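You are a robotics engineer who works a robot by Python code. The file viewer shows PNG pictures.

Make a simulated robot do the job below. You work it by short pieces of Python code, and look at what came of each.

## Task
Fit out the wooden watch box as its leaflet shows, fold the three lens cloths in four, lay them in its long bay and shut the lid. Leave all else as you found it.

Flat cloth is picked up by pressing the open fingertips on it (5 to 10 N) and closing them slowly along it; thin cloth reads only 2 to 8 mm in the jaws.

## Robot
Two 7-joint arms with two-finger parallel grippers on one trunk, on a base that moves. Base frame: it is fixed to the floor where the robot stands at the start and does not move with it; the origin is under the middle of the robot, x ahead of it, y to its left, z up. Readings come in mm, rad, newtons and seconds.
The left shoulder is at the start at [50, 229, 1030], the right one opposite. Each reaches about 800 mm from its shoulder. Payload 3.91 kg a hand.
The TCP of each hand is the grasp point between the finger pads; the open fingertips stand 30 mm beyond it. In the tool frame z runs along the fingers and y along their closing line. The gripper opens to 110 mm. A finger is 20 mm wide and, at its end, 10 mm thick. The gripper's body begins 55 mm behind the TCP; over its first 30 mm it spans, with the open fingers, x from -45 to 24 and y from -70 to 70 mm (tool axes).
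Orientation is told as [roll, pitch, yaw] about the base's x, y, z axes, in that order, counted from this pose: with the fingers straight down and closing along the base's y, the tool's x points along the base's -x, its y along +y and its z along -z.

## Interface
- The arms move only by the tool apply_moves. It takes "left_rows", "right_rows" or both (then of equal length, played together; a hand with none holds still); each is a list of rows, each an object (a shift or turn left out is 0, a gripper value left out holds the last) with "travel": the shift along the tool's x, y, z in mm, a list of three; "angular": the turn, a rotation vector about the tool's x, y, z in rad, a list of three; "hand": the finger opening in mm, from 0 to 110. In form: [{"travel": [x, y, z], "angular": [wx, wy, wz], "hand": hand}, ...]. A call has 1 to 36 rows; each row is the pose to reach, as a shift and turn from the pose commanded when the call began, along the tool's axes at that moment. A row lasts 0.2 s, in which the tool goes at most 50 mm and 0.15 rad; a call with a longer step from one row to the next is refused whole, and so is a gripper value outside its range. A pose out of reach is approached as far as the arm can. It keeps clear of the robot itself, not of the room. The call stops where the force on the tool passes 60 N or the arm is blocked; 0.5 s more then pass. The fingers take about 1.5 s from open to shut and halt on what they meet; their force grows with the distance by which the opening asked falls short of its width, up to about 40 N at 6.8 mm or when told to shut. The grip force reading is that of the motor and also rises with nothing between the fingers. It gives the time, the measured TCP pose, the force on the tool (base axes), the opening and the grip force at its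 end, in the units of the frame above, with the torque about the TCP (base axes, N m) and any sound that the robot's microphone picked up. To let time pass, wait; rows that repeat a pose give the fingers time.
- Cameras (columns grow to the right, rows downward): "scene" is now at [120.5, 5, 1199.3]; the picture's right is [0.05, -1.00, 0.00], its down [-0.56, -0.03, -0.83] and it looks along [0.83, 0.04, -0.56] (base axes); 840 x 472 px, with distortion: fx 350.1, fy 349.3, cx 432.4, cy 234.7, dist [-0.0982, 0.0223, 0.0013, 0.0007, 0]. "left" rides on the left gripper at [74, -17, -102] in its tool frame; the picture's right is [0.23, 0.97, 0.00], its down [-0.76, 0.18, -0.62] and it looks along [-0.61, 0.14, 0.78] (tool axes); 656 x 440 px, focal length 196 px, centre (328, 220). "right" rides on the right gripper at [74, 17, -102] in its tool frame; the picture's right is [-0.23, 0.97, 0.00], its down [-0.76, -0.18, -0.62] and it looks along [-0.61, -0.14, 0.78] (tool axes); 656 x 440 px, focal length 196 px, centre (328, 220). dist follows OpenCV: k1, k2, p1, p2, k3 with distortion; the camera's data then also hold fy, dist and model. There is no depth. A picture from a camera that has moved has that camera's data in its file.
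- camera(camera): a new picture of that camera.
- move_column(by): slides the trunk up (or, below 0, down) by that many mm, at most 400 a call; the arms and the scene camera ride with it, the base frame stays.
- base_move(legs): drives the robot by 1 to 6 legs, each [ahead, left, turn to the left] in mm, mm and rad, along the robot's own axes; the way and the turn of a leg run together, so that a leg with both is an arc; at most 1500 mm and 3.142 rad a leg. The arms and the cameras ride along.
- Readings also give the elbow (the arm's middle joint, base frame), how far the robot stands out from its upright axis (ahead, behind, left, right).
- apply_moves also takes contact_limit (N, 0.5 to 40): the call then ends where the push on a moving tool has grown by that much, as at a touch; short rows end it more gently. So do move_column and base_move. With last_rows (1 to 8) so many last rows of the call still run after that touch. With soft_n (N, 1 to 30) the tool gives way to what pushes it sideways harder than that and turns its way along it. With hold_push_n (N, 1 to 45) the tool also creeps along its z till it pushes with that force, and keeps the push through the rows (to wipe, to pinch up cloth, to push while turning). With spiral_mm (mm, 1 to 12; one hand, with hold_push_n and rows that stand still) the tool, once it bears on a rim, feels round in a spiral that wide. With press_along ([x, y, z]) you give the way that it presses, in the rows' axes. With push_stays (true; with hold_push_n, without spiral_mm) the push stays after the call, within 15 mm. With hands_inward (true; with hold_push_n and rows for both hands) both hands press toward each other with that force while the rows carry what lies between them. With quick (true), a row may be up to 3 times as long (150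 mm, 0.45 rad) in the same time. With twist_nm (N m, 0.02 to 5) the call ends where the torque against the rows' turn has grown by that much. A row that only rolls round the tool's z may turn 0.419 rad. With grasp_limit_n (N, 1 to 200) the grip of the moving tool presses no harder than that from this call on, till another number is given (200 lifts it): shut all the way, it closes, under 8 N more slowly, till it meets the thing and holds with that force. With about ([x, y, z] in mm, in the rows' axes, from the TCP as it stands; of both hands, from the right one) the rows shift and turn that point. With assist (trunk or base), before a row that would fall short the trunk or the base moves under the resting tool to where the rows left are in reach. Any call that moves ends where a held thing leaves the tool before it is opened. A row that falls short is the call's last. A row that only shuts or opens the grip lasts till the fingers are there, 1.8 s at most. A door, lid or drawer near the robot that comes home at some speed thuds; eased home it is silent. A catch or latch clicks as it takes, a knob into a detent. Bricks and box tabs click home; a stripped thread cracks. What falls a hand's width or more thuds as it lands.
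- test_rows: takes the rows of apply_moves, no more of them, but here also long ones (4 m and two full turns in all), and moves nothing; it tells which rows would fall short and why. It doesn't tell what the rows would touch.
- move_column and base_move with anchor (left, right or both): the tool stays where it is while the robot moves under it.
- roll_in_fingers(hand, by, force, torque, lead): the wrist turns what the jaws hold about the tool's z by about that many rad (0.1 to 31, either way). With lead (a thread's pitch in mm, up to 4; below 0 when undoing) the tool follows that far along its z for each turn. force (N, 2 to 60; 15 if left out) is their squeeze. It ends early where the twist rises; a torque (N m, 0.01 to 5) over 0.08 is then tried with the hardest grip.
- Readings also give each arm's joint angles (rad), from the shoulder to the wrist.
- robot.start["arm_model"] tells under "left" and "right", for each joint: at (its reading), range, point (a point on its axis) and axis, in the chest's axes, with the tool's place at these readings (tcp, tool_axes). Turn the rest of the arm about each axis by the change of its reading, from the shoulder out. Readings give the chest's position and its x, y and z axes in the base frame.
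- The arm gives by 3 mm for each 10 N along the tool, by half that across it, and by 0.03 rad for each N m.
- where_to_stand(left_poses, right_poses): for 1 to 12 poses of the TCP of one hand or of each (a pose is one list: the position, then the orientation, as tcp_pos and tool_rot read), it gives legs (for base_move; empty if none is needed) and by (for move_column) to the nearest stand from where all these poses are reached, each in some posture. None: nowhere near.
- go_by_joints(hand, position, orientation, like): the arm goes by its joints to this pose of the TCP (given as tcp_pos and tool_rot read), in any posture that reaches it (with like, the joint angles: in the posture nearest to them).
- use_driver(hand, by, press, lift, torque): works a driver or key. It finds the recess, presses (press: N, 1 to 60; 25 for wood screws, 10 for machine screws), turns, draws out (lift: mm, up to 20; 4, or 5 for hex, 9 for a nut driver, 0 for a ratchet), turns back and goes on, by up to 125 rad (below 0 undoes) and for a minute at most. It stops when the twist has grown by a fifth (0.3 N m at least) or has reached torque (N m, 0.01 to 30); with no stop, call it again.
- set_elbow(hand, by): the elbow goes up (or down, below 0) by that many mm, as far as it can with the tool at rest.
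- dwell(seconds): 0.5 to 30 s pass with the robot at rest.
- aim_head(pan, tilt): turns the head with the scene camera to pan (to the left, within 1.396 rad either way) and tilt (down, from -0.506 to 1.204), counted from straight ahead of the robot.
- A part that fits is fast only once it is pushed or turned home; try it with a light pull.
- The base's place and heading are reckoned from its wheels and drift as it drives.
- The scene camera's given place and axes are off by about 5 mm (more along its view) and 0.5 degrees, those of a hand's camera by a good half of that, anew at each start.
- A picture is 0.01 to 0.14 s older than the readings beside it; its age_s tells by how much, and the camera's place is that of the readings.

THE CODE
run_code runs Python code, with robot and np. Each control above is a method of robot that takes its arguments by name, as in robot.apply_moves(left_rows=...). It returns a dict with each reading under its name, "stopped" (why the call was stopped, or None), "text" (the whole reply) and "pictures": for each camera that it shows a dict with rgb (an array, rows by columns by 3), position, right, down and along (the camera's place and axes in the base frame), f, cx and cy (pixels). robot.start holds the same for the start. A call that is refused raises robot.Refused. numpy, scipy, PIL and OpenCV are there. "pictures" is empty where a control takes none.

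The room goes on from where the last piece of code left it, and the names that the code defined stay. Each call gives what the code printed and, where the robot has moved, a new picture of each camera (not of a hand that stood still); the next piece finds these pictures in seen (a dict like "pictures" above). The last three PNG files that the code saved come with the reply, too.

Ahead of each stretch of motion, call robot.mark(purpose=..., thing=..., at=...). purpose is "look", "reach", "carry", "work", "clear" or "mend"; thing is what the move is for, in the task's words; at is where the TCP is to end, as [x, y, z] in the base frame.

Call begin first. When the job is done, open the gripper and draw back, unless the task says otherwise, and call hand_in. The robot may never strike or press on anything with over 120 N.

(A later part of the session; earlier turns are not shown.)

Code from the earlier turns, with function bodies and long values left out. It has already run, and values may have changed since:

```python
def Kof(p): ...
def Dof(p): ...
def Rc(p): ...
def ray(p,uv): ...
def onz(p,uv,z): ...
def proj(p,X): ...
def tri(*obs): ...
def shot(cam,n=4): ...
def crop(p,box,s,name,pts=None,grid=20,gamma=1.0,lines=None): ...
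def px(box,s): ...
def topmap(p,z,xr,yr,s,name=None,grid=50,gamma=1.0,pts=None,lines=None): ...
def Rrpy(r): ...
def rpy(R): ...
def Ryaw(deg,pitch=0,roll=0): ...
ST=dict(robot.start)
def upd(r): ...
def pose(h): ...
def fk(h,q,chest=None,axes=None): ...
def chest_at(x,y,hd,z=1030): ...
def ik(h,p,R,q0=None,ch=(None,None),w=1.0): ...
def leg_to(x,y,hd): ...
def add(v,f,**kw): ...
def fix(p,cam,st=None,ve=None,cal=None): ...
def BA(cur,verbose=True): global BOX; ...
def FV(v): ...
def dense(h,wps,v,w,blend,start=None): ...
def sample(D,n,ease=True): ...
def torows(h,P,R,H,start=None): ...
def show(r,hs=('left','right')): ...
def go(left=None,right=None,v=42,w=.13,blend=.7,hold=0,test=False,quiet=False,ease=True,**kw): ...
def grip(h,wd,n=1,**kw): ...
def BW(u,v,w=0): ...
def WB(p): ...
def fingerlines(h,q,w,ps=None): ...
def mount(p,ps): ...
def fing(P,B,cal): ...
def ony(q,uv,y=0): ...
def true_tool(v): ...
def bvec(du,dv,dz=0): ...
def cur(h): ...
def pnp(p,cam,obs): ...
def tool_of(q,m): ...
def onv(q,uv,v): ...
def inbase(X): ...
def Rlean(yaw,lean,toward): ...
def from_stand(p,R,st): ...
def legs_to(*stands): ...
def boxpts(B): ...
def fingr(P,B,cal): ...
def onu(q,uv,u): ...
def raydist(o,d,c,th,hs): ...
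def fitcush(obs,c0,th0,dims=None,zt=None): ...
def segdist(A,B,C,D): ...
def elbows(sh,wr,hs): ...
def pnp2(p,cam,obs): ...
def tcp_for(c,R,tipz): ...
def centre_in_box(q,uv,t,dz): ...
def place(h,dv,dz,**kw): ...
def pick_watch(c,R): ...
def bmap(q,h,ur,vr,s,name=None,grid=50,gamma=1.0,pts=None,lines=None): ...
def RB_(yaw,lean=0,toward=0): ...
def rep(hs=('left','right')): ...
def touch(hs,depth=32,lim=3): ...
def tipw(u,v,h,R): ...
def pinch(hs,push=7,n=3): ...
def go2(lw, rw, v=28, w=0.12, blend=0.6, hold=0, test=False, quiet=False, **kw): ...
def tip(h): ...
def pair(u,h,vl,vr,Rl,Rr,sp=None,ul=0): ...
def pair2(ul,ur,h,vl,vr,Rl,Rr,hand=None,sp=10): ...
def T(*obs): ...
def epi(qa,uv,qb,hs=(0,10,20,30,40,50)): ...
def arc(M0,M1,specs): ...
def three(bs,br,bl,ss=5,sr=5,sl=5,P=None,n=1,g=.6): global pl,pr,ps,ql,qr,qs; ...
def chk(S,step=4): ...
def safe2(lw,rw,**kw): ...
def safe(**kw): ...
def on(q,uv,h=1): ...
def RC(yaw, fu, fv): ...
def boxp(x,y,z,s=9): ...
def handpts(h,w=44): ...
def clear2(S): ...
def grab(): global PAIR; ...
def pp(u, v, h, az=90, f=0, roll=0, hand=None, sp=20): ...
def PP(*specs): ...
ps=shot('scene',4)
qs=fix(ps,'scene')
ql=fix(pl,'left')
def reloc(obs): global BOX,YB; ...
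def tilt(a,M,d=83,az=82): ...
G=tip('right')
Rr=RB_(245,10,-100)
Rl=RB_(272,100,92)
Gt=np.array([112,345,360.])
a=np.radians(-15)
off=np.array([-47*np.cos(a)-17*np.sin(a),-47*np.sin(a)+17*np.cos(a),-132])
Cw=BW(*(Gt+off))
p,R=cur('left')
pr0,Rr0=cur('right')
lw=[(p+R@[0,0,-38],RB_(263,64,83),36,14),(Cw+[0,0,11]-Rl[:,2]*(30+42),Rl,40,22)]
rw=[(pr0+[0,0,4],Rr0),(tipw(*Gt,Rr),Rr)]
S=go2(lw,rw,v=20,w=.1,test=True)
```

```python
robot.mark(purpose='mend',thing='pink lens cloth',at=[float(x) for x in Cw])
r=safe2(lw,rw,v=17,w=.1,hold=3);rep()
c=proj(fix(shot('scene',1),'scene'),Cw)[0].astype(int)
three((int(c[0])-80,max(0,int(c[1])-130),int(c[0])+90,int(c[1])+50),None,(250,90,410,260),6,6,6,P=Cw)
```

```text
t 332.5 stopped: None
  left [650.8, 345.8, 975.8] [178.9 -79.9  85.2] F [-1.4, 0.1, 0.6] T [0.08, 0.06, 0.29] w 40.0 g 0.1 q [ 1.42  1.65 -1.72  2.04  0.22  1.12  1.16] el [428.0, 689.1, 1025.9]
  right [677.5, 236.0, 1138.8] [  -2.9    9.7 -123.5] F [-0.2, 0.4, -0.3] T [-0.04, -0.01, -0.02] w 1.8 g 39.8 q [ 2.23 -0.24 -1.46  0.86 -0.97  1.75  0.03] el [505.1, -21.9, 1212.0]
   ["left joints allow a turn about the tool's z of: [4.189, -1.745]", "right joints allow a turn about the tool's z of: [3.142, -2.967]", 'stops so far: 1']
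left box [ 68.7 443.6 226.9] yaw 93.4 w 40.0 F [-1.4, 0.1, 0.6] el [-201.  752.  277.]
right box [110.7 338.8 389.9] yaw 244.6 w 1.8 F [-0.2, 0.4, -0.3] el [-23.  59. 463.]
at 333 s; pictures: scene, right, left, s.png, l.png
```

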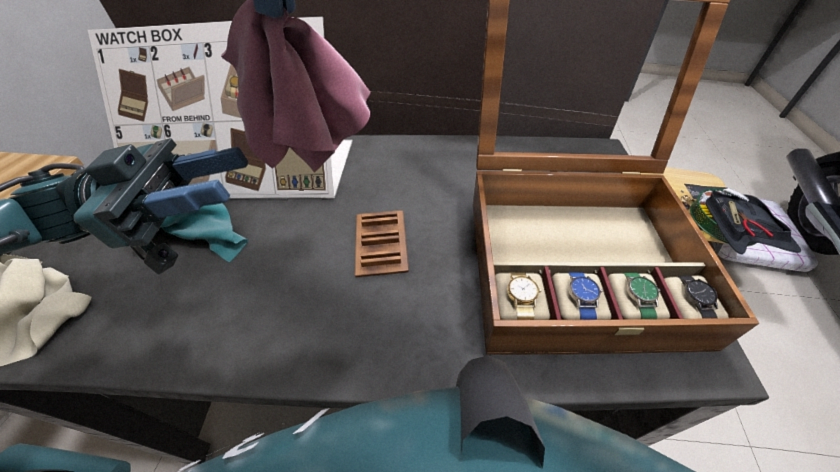

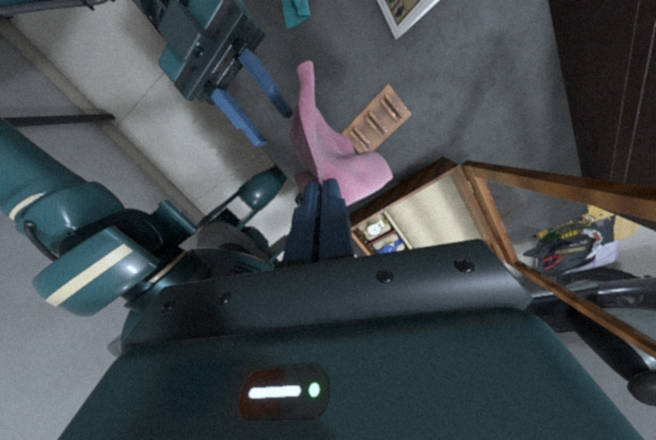

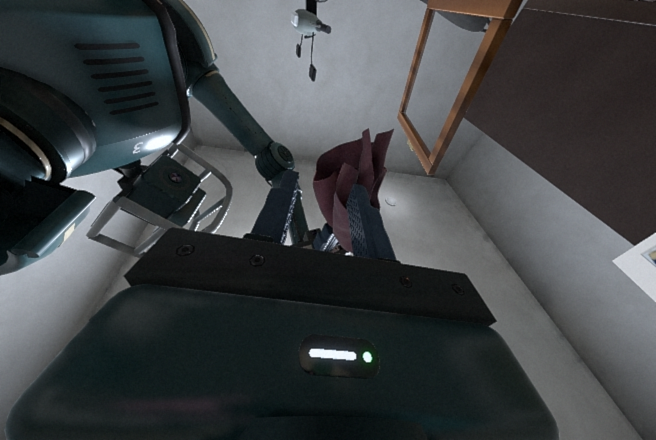

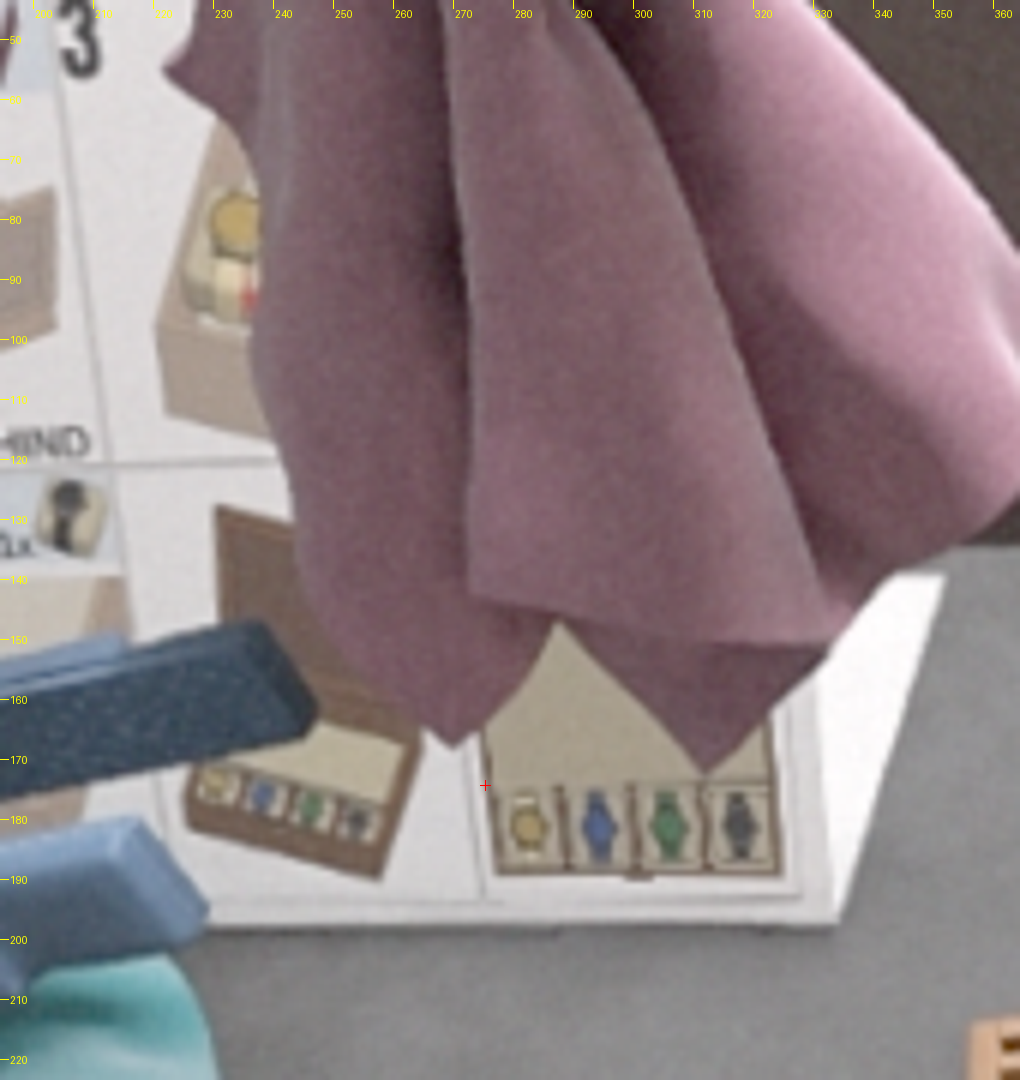

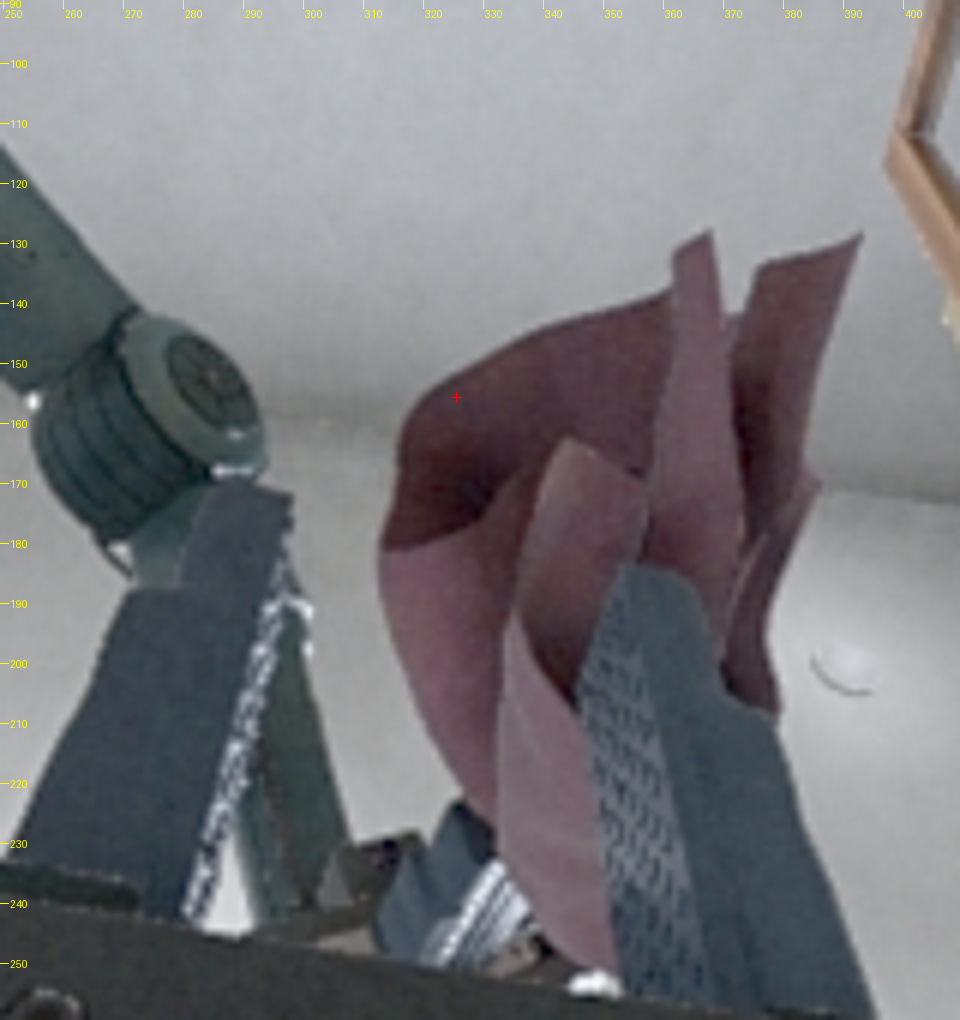

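```python
r=upd(robot.dwell(seconds=1.0))
three((215,40,385,200),(270,40,410,210),(290,100,410,230),6,6,8,P=Cw,g=.5)
```

```text
at 335 s; pictures: scene, s.png, r.png, l.png
```

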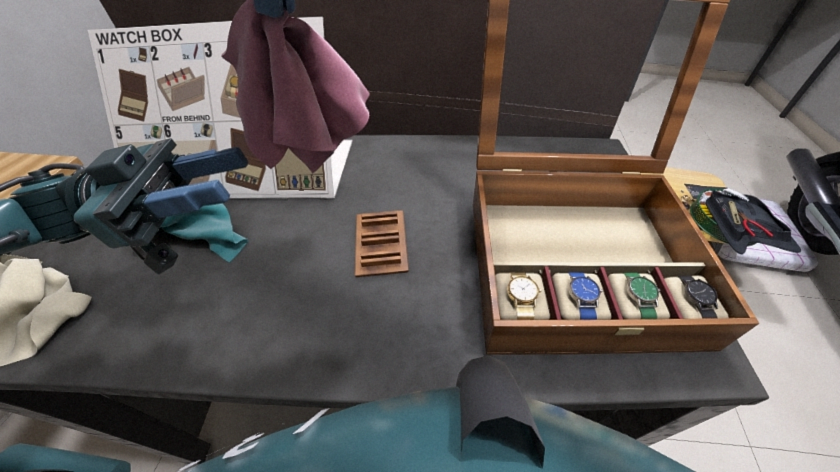

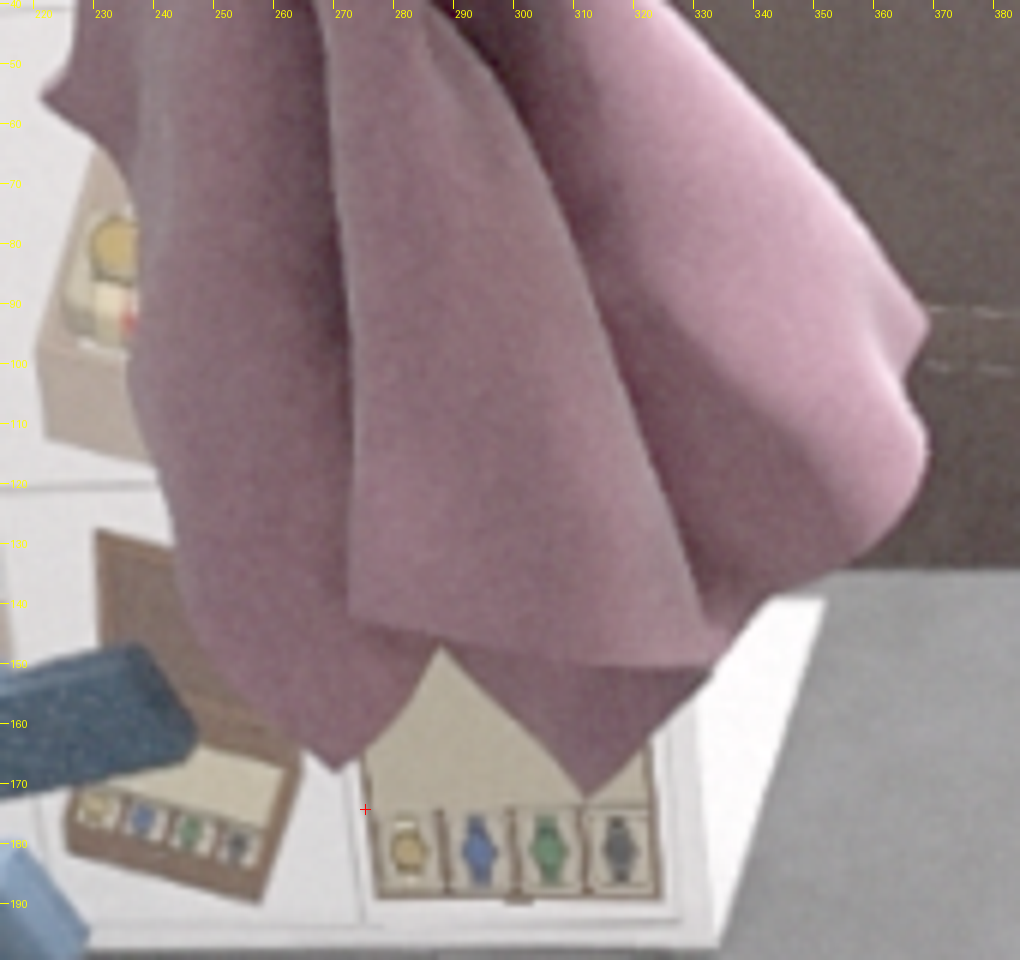

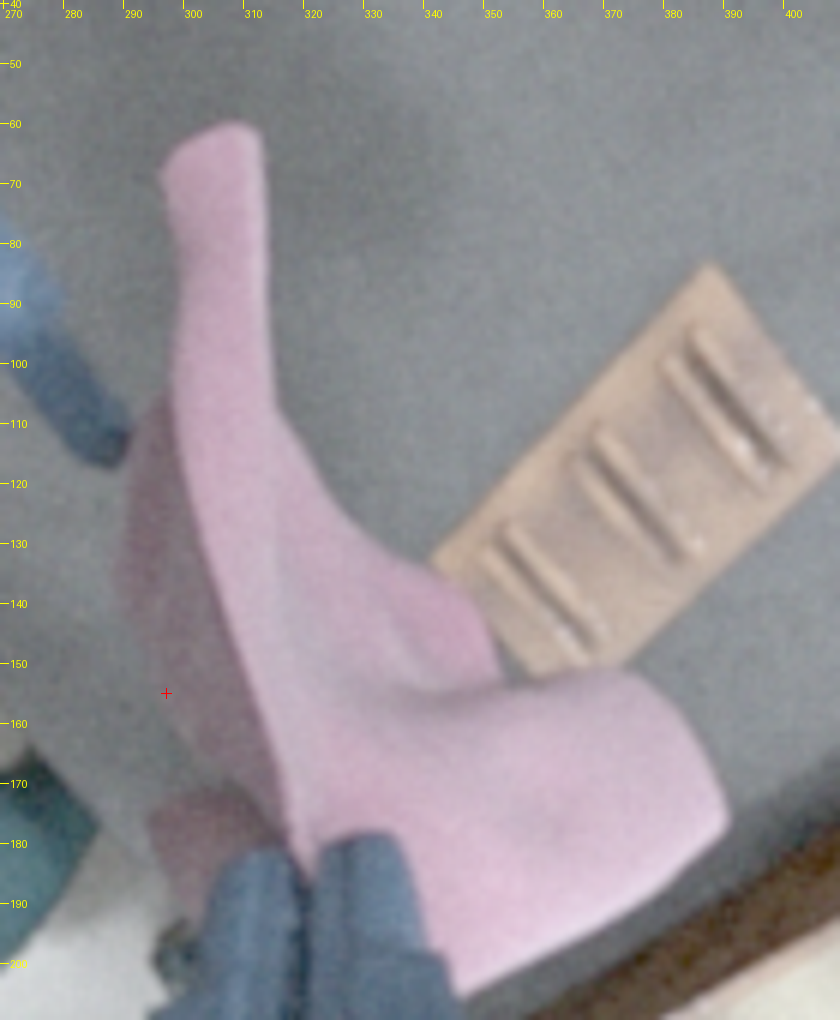

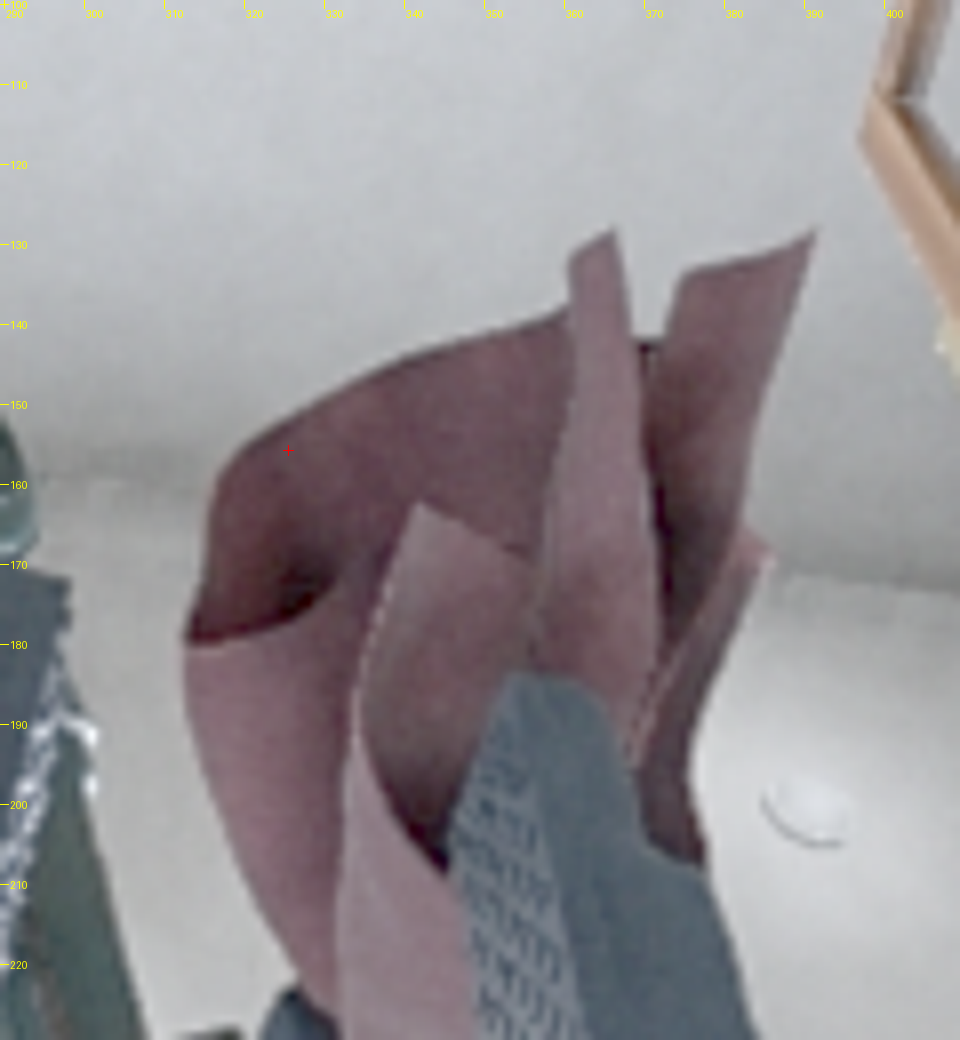

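```python
import inspect, time
three((150,40,400,260),None,(228,60,448,260),ss=4,sl=4.5)
rep()
print(T((qs,(270.3,168.3)),(ql,(342,162))), T((qs,(246,147)),(ql,(334,187))), T((qs,(288,147)),(ql,(355,169))))
from PIL import Image
Image.fromarray(ps['rgb']).resize((1680,944)).save('full.png')
```

```text
left box [ 68.7 443.5 227. ] yaw 93.4 w 40.0 F [-1.4, 0.1, 0.5] el [-201.  752.  277.]
right box [110.8 338.7 389.6] yaw 244.8 w 1.8 F [-0.2, 0.3, 0.0] el [-23.  59. 463.]
(array([ 84.7, 384.4, 224.6]), array([0.2, 0.2])) (array([ 82.8, 396.2, 247.8]), array([3.9, 3.9])) (array([102.2, 368.5, 237.9]), array([0.7, 0.7]))
at 335 s; pictures: s.png, l.png, full.png
```

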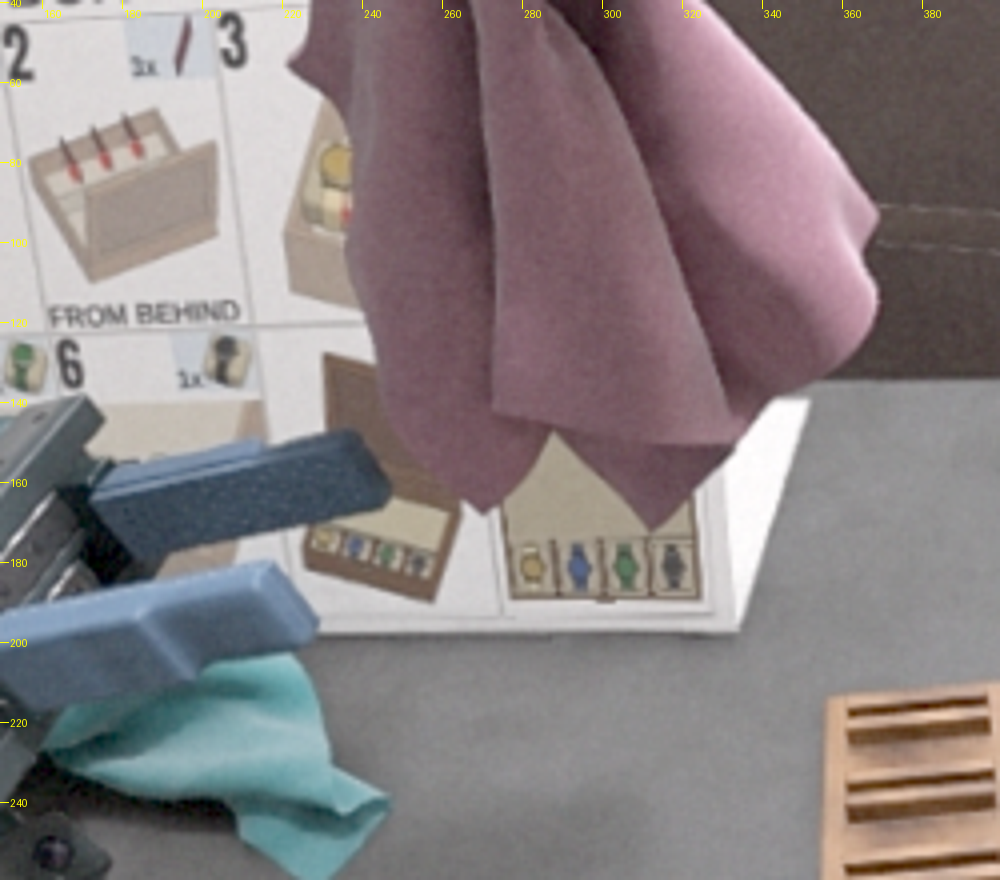

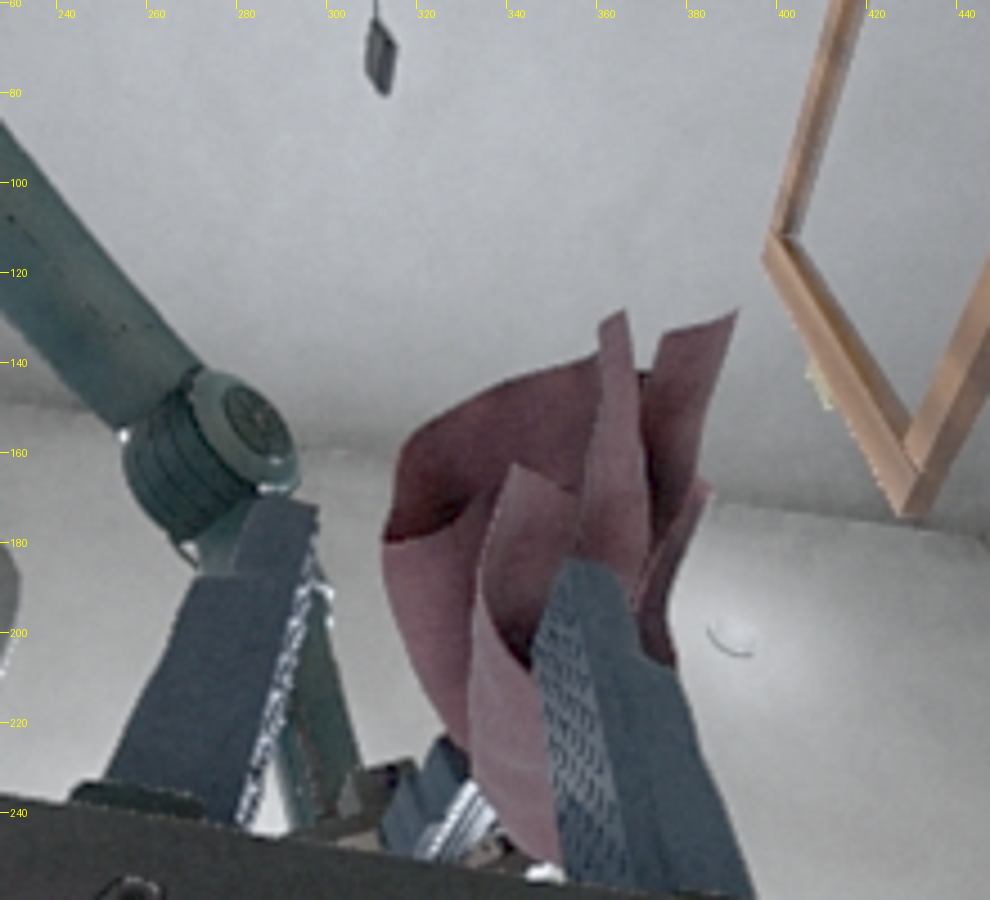

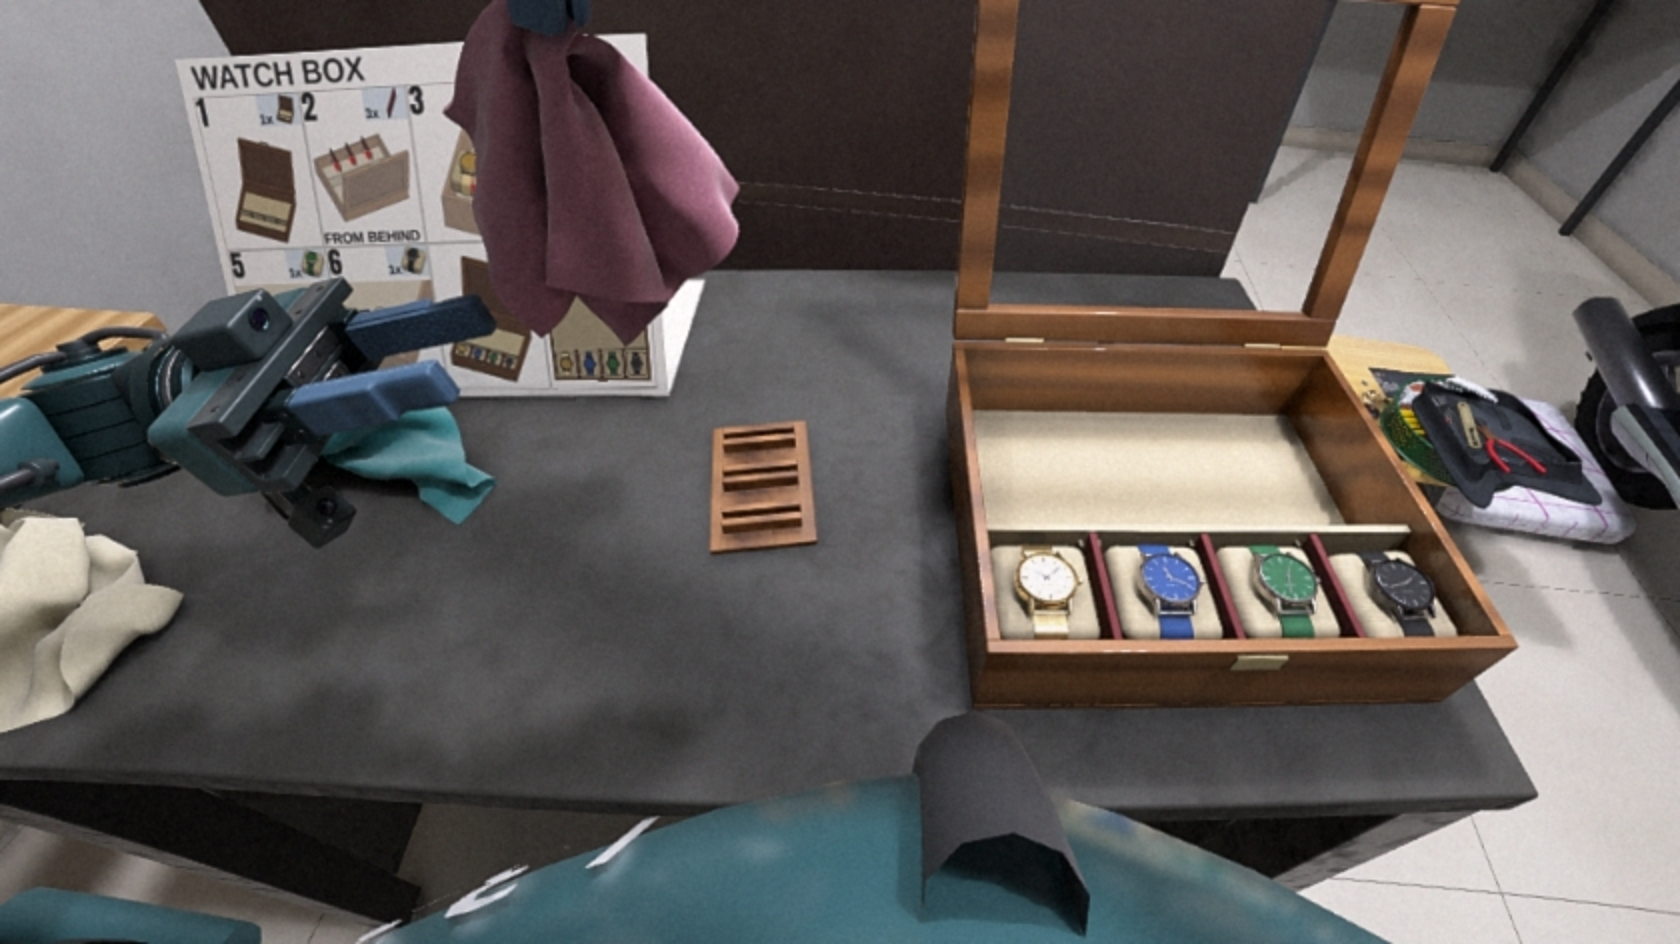

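```python
for s in [(273,142),(312,172.5),(330,150),(368,93),(367,118),(222,55)]:
    for l in [(366,128),(391,128),(385,167),(313,180),(375,134),(360,132),(318,158)]:
        X,e=T((qs,s),(ql,l))
        if e[0]<2.5: print(s,l,X,e)
# loose edge
for s in [(258,160),(246,147),(240,125),(237,100)]:
    best=min([(T((qs,s),(ql,l))[1][0],l) for l in [(340,165),(338,170),(337,175),(335,181),(334,187),(333,195),(332.5,205),(332,215),(332,225)]])
    print(s,best,T((qs,s),(ql,best[1]))[0])
print(np.round(ST['left_joint angles'],2),np.round(ST['right_joint angles'],2))
```

```text
(273, 142) (313, 180) [ 65.5 360.8 266.8] [0.3 0.3]
(312, 172.5) (366, 128) [103.2 352.5 205.1] [0.2 0.2]
(312, 172.5) (360, 132) [ 99.  350.8 209.4] [1.2 1.2]
(330, 150) (375, 134) [120.9 333.3 218.4] [1.9 1.9]
(367, 118) (318, 158) [ 71.6 279.8 286.6] [1.8 1.8]
(258, 160) (np.float64(1.1), (335, 181)) [ 81.7 392.1 238. ]
(246, 147) (np.float64(0.4), (333, 195)) [ 82.9 398.3 250.7]
(240, 125) (np.float64(1.8), (332, 215)) [ 87.6 399.6 272.4]
(237, 100) (np.float64(1.1), (332, 225)) [ 92.6 395.4 293.3]
[ 1.42  1.64 -1.72  2.04  0.22  1.12  1.16] [ 2.23 -0.24 -1.46  0.86 -0.97  1.75  0.03]
at 335 s; pictures: none, as the robot has not moved
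```

```python
Rl=RB_(282,110,102)
robot.mark(purpose='mend',thing='pink lens cloth',at=list(tipw(91,371,240,Rl)))
r=safe(left=[(tipw(83,405,232,Rl),Rl,34,14),(tipw(91,371,240,Rl),Rl,34,9)],hold=2)
three((200,100,340,220),None,(270,110,400,240),ss=7,sl=7)
```

```text
t 336.6 stopped: None
  left [660.2, 298.1, 979.3] [-179.9  -70.    93.7] F [-1.7, 0.6, 0.5] T [0.08, 0.11, 0.3] w 34.5 g 0.1 q [ 1.36  1.55 -1.78  2.16  0.57  0.92  0.76] el [455.0, 682.0, 1018.9]
   ["left joints allow a turn about the tool's z of: [3.665, -2.269]", 'stops so far: 1']
at 337 s; pictures: scene, left, s.png, l.png
```

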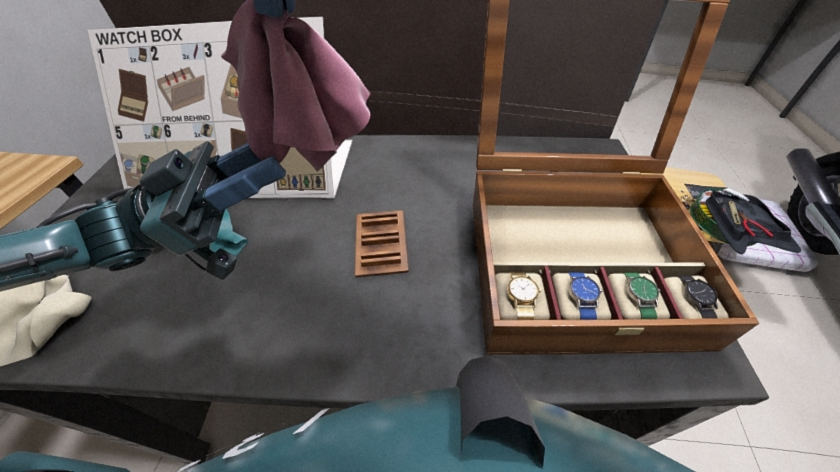

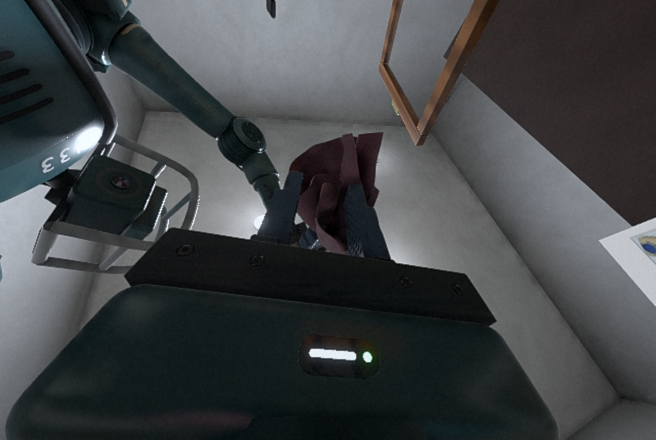

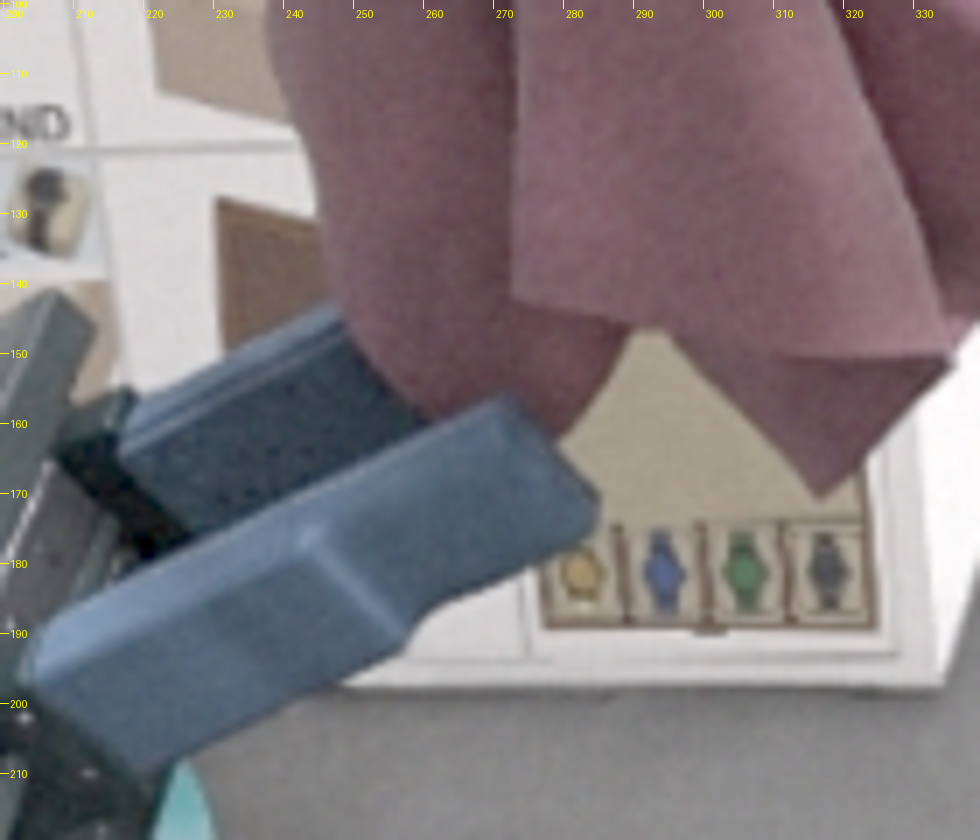

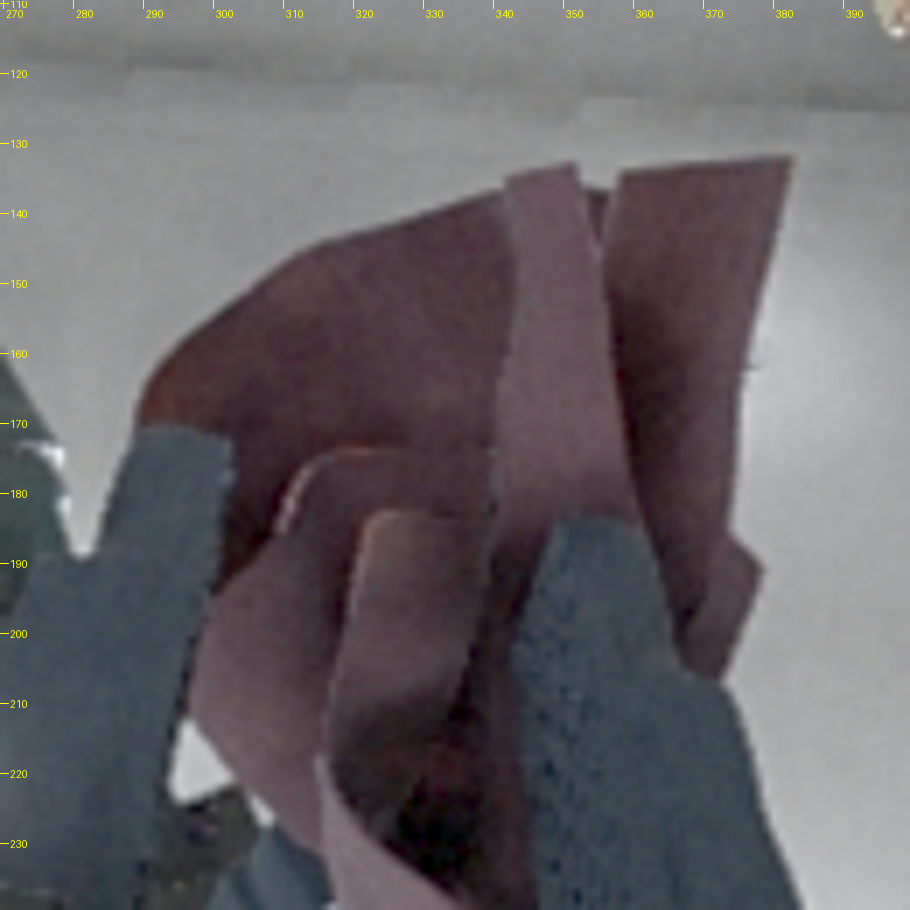

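```python
grip('left',0,grasp_limit_n=200)
three((200,100,340,220),None,(270,110,400,240),ss=7,sl=7)
Rl1=RB_(270,20,90);Rr1=RB_(250,45,250)
S=go2([(tipw(100,410,275,RB_(278,85,98)),RB_(278,85,98),0,22),(tipw(115,465,353,Rl1),Rl1,0,22)],[(tipw(108,325,372,RB_(245,18,-105)),RB_(245,18,-105),40,22),(tipw(100,315,260,Rr1),Rr1,40,22)],test=True);chk(S);print(clear2(S))
```

```text
t 337.4 stopped: None
  left [660.2, 298.2, 979.4] [-179.9  -70.    93.8] F [-1.9, 0.6, 0.6] T [0.1, 0.12, 0.32] w 1.8 g 40.4 q [ 1.36  1.55 -1.78  2.16  0.57  0.92  0.76] el [455.0, 682.0, 1018.9]
   ["left joints allow a turn about the tool's z of: [3.665, -2.269]", 'stops so far: 1']
15 rows; every row is in reach
left 0 [ 92. 376. 245.] [ 1.39  1.59 -1.75  2.16  0.48  0.89  0.89] 0.0 [-183.  750.  274.]
left 4 [101. 413. 280.] [ 1.55  1.64 -1.43  2.05 -0.22  0.98  1.82] 0.0 [-199.  752.  283.]
left 8 [107. 432. 309.] [ 1.83  1.44 -1.32  1.89 -0.67  1.38  2.33] 0.0 [-141.  741.  300.]
left 12 [113. 457. 342.] [ 2.07  1.16 -1.35  1.68 -0.89  1.84  2.49] 0.0 [-77. 706. 352.]
left -1 [115. 465. 353.] [ 2.13  1.07 -1.37  1.62 -0.94  1.96  2.49] 0.0 [-63. 692. 370.]
right 0 [111. 342. 362.] [ 2.23 -0.22 -1.46  0.9  -0.98  1.73  0.04] 0.0 [-22.  51. 465.]
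right 4 [108. 325. 363.] [ 2.2  -0.02 -1.42  1.2  -1.01  1.55  0.13] 0.0 [-12. -11. 463.]
right 8 [104. 321. 318.] [ 2.08  0.17 -1.43  1.56 -1.14  1.25  0.23] 0.0 [  2. -70. 434.]
right 12 [101. 316. 273.] [ 1.96  0.32 -1.47  1.84 -1.35  0.98  0.33] 0.0 [   7. -116.  397.]
right -1 [100. 315. 260.] [ 1.93  0.36 -1.49  1.91 -1.44  0.9   0.36] 0.0 [   7. -128.  385.]
sep [123, 122, 123, 125, 121, 114, 110, 109, 112, 119, 129, 142, 157, 170, 177]
[112, 109, 108, 107, 101, 92, 86, 84, 87, 94, 105, 119, 134, 146, 150]
at 338 s; pictures: scene, left, s.png, l.png
```

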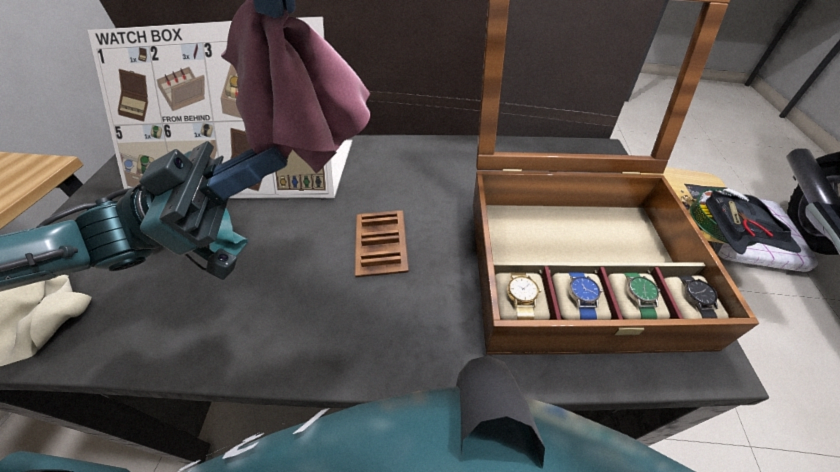

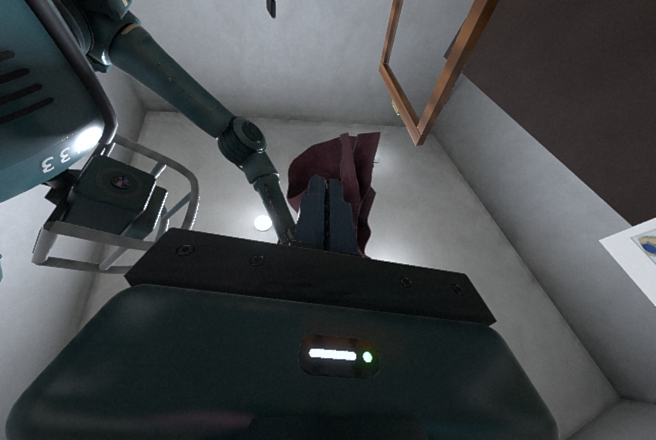

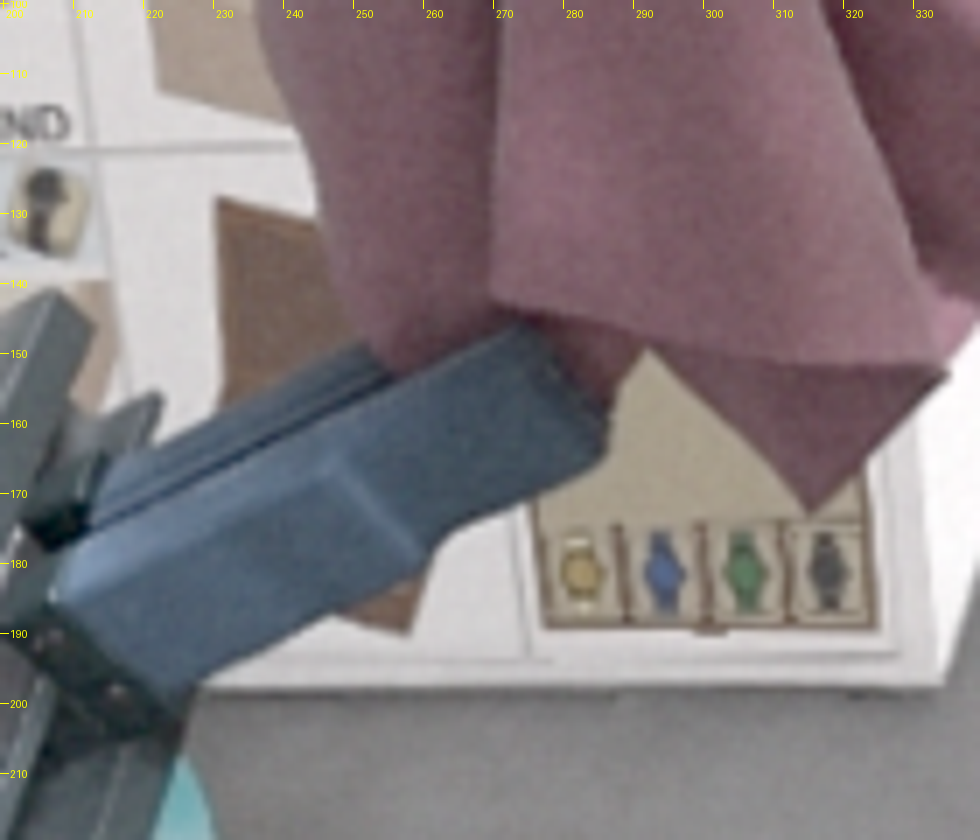

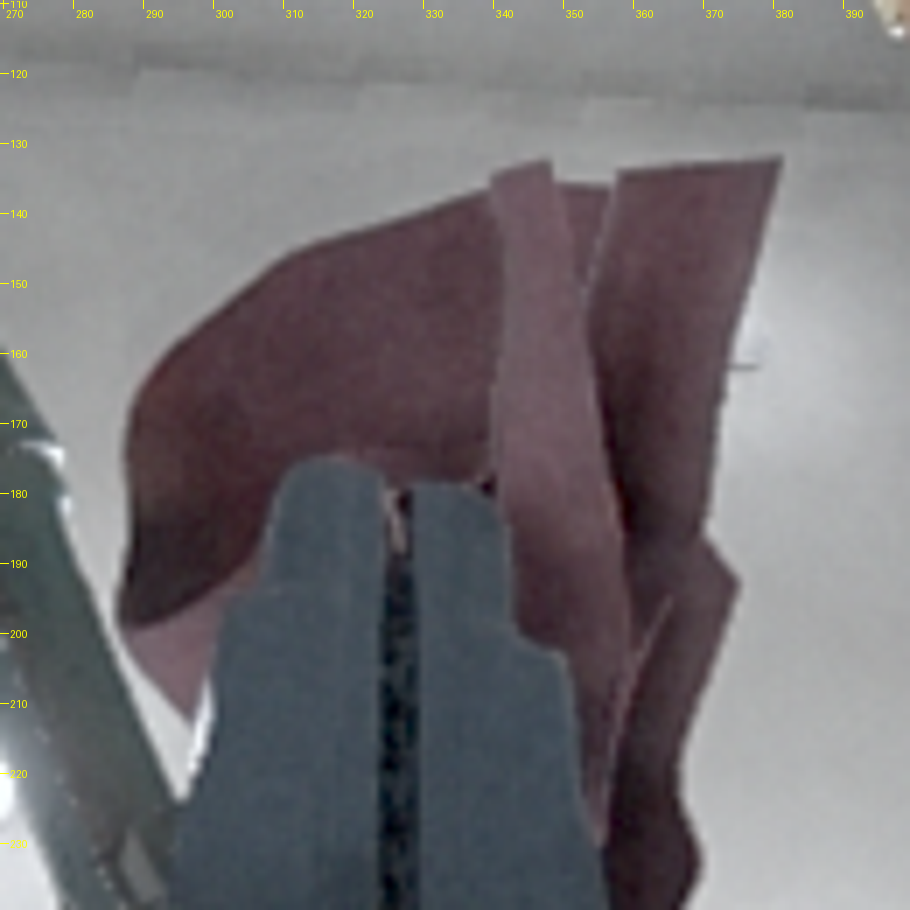

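```python
Rl1=RB_(270,15,90);Rr1=RB_(255,58,255)
robot.mark(purpose='mend',thing='pink lens cloth',at=list(tipw(115,470,353,Rl1)))
r=safe2([(tipw(100,415,275,RB_(278,85,98)),RB_(278,85,98),0,22),(tipw(115,470,353,Rl1),Rl1,0,22)],[(tipw(108,325,368,RB_(245,18,-105)),RB_(245,18,-105),40,22),(tipw(100,360,185,Rr1),Rr1,40,22)],hold=6)
three((120,0,420,330),(180,20,480,300),None,ss=3,sr=3.4)
```

```text
t 342.7 stopped: None
  left [701.2, 372.2, 1131.2] [  0.2 -15.1 -98.1] F [0.1, 0.6, -0.1] T [-0.1, 0.0, 0.05] w 1.8 g 40.0 q [ 2.2   1.04 -1.45  1.61 -0.97  2.    2.48] el [555.2, 605.0, 1131.8]
  right [659.9, 234.4, 949.9] [  -0.4   57.8 -113.4] F [-1.2, -1.0, 0.1] T [0.05, -0.11, -0.08] w 40.0 g 0.0 q [ 1.78  0.32 -1.7   1.97 -1.84  0.48  0.51] el [527.2, -204.0, 1086.0]
   ["left joints allow a turn about the tool's z of: [5.411, -0.524]", "right joints allow a turn about the tool's z of: [3.316, -4.712]", 'stops so far: 1']
at 343 s; pictures: scene, right, left, s.png, r.png
```

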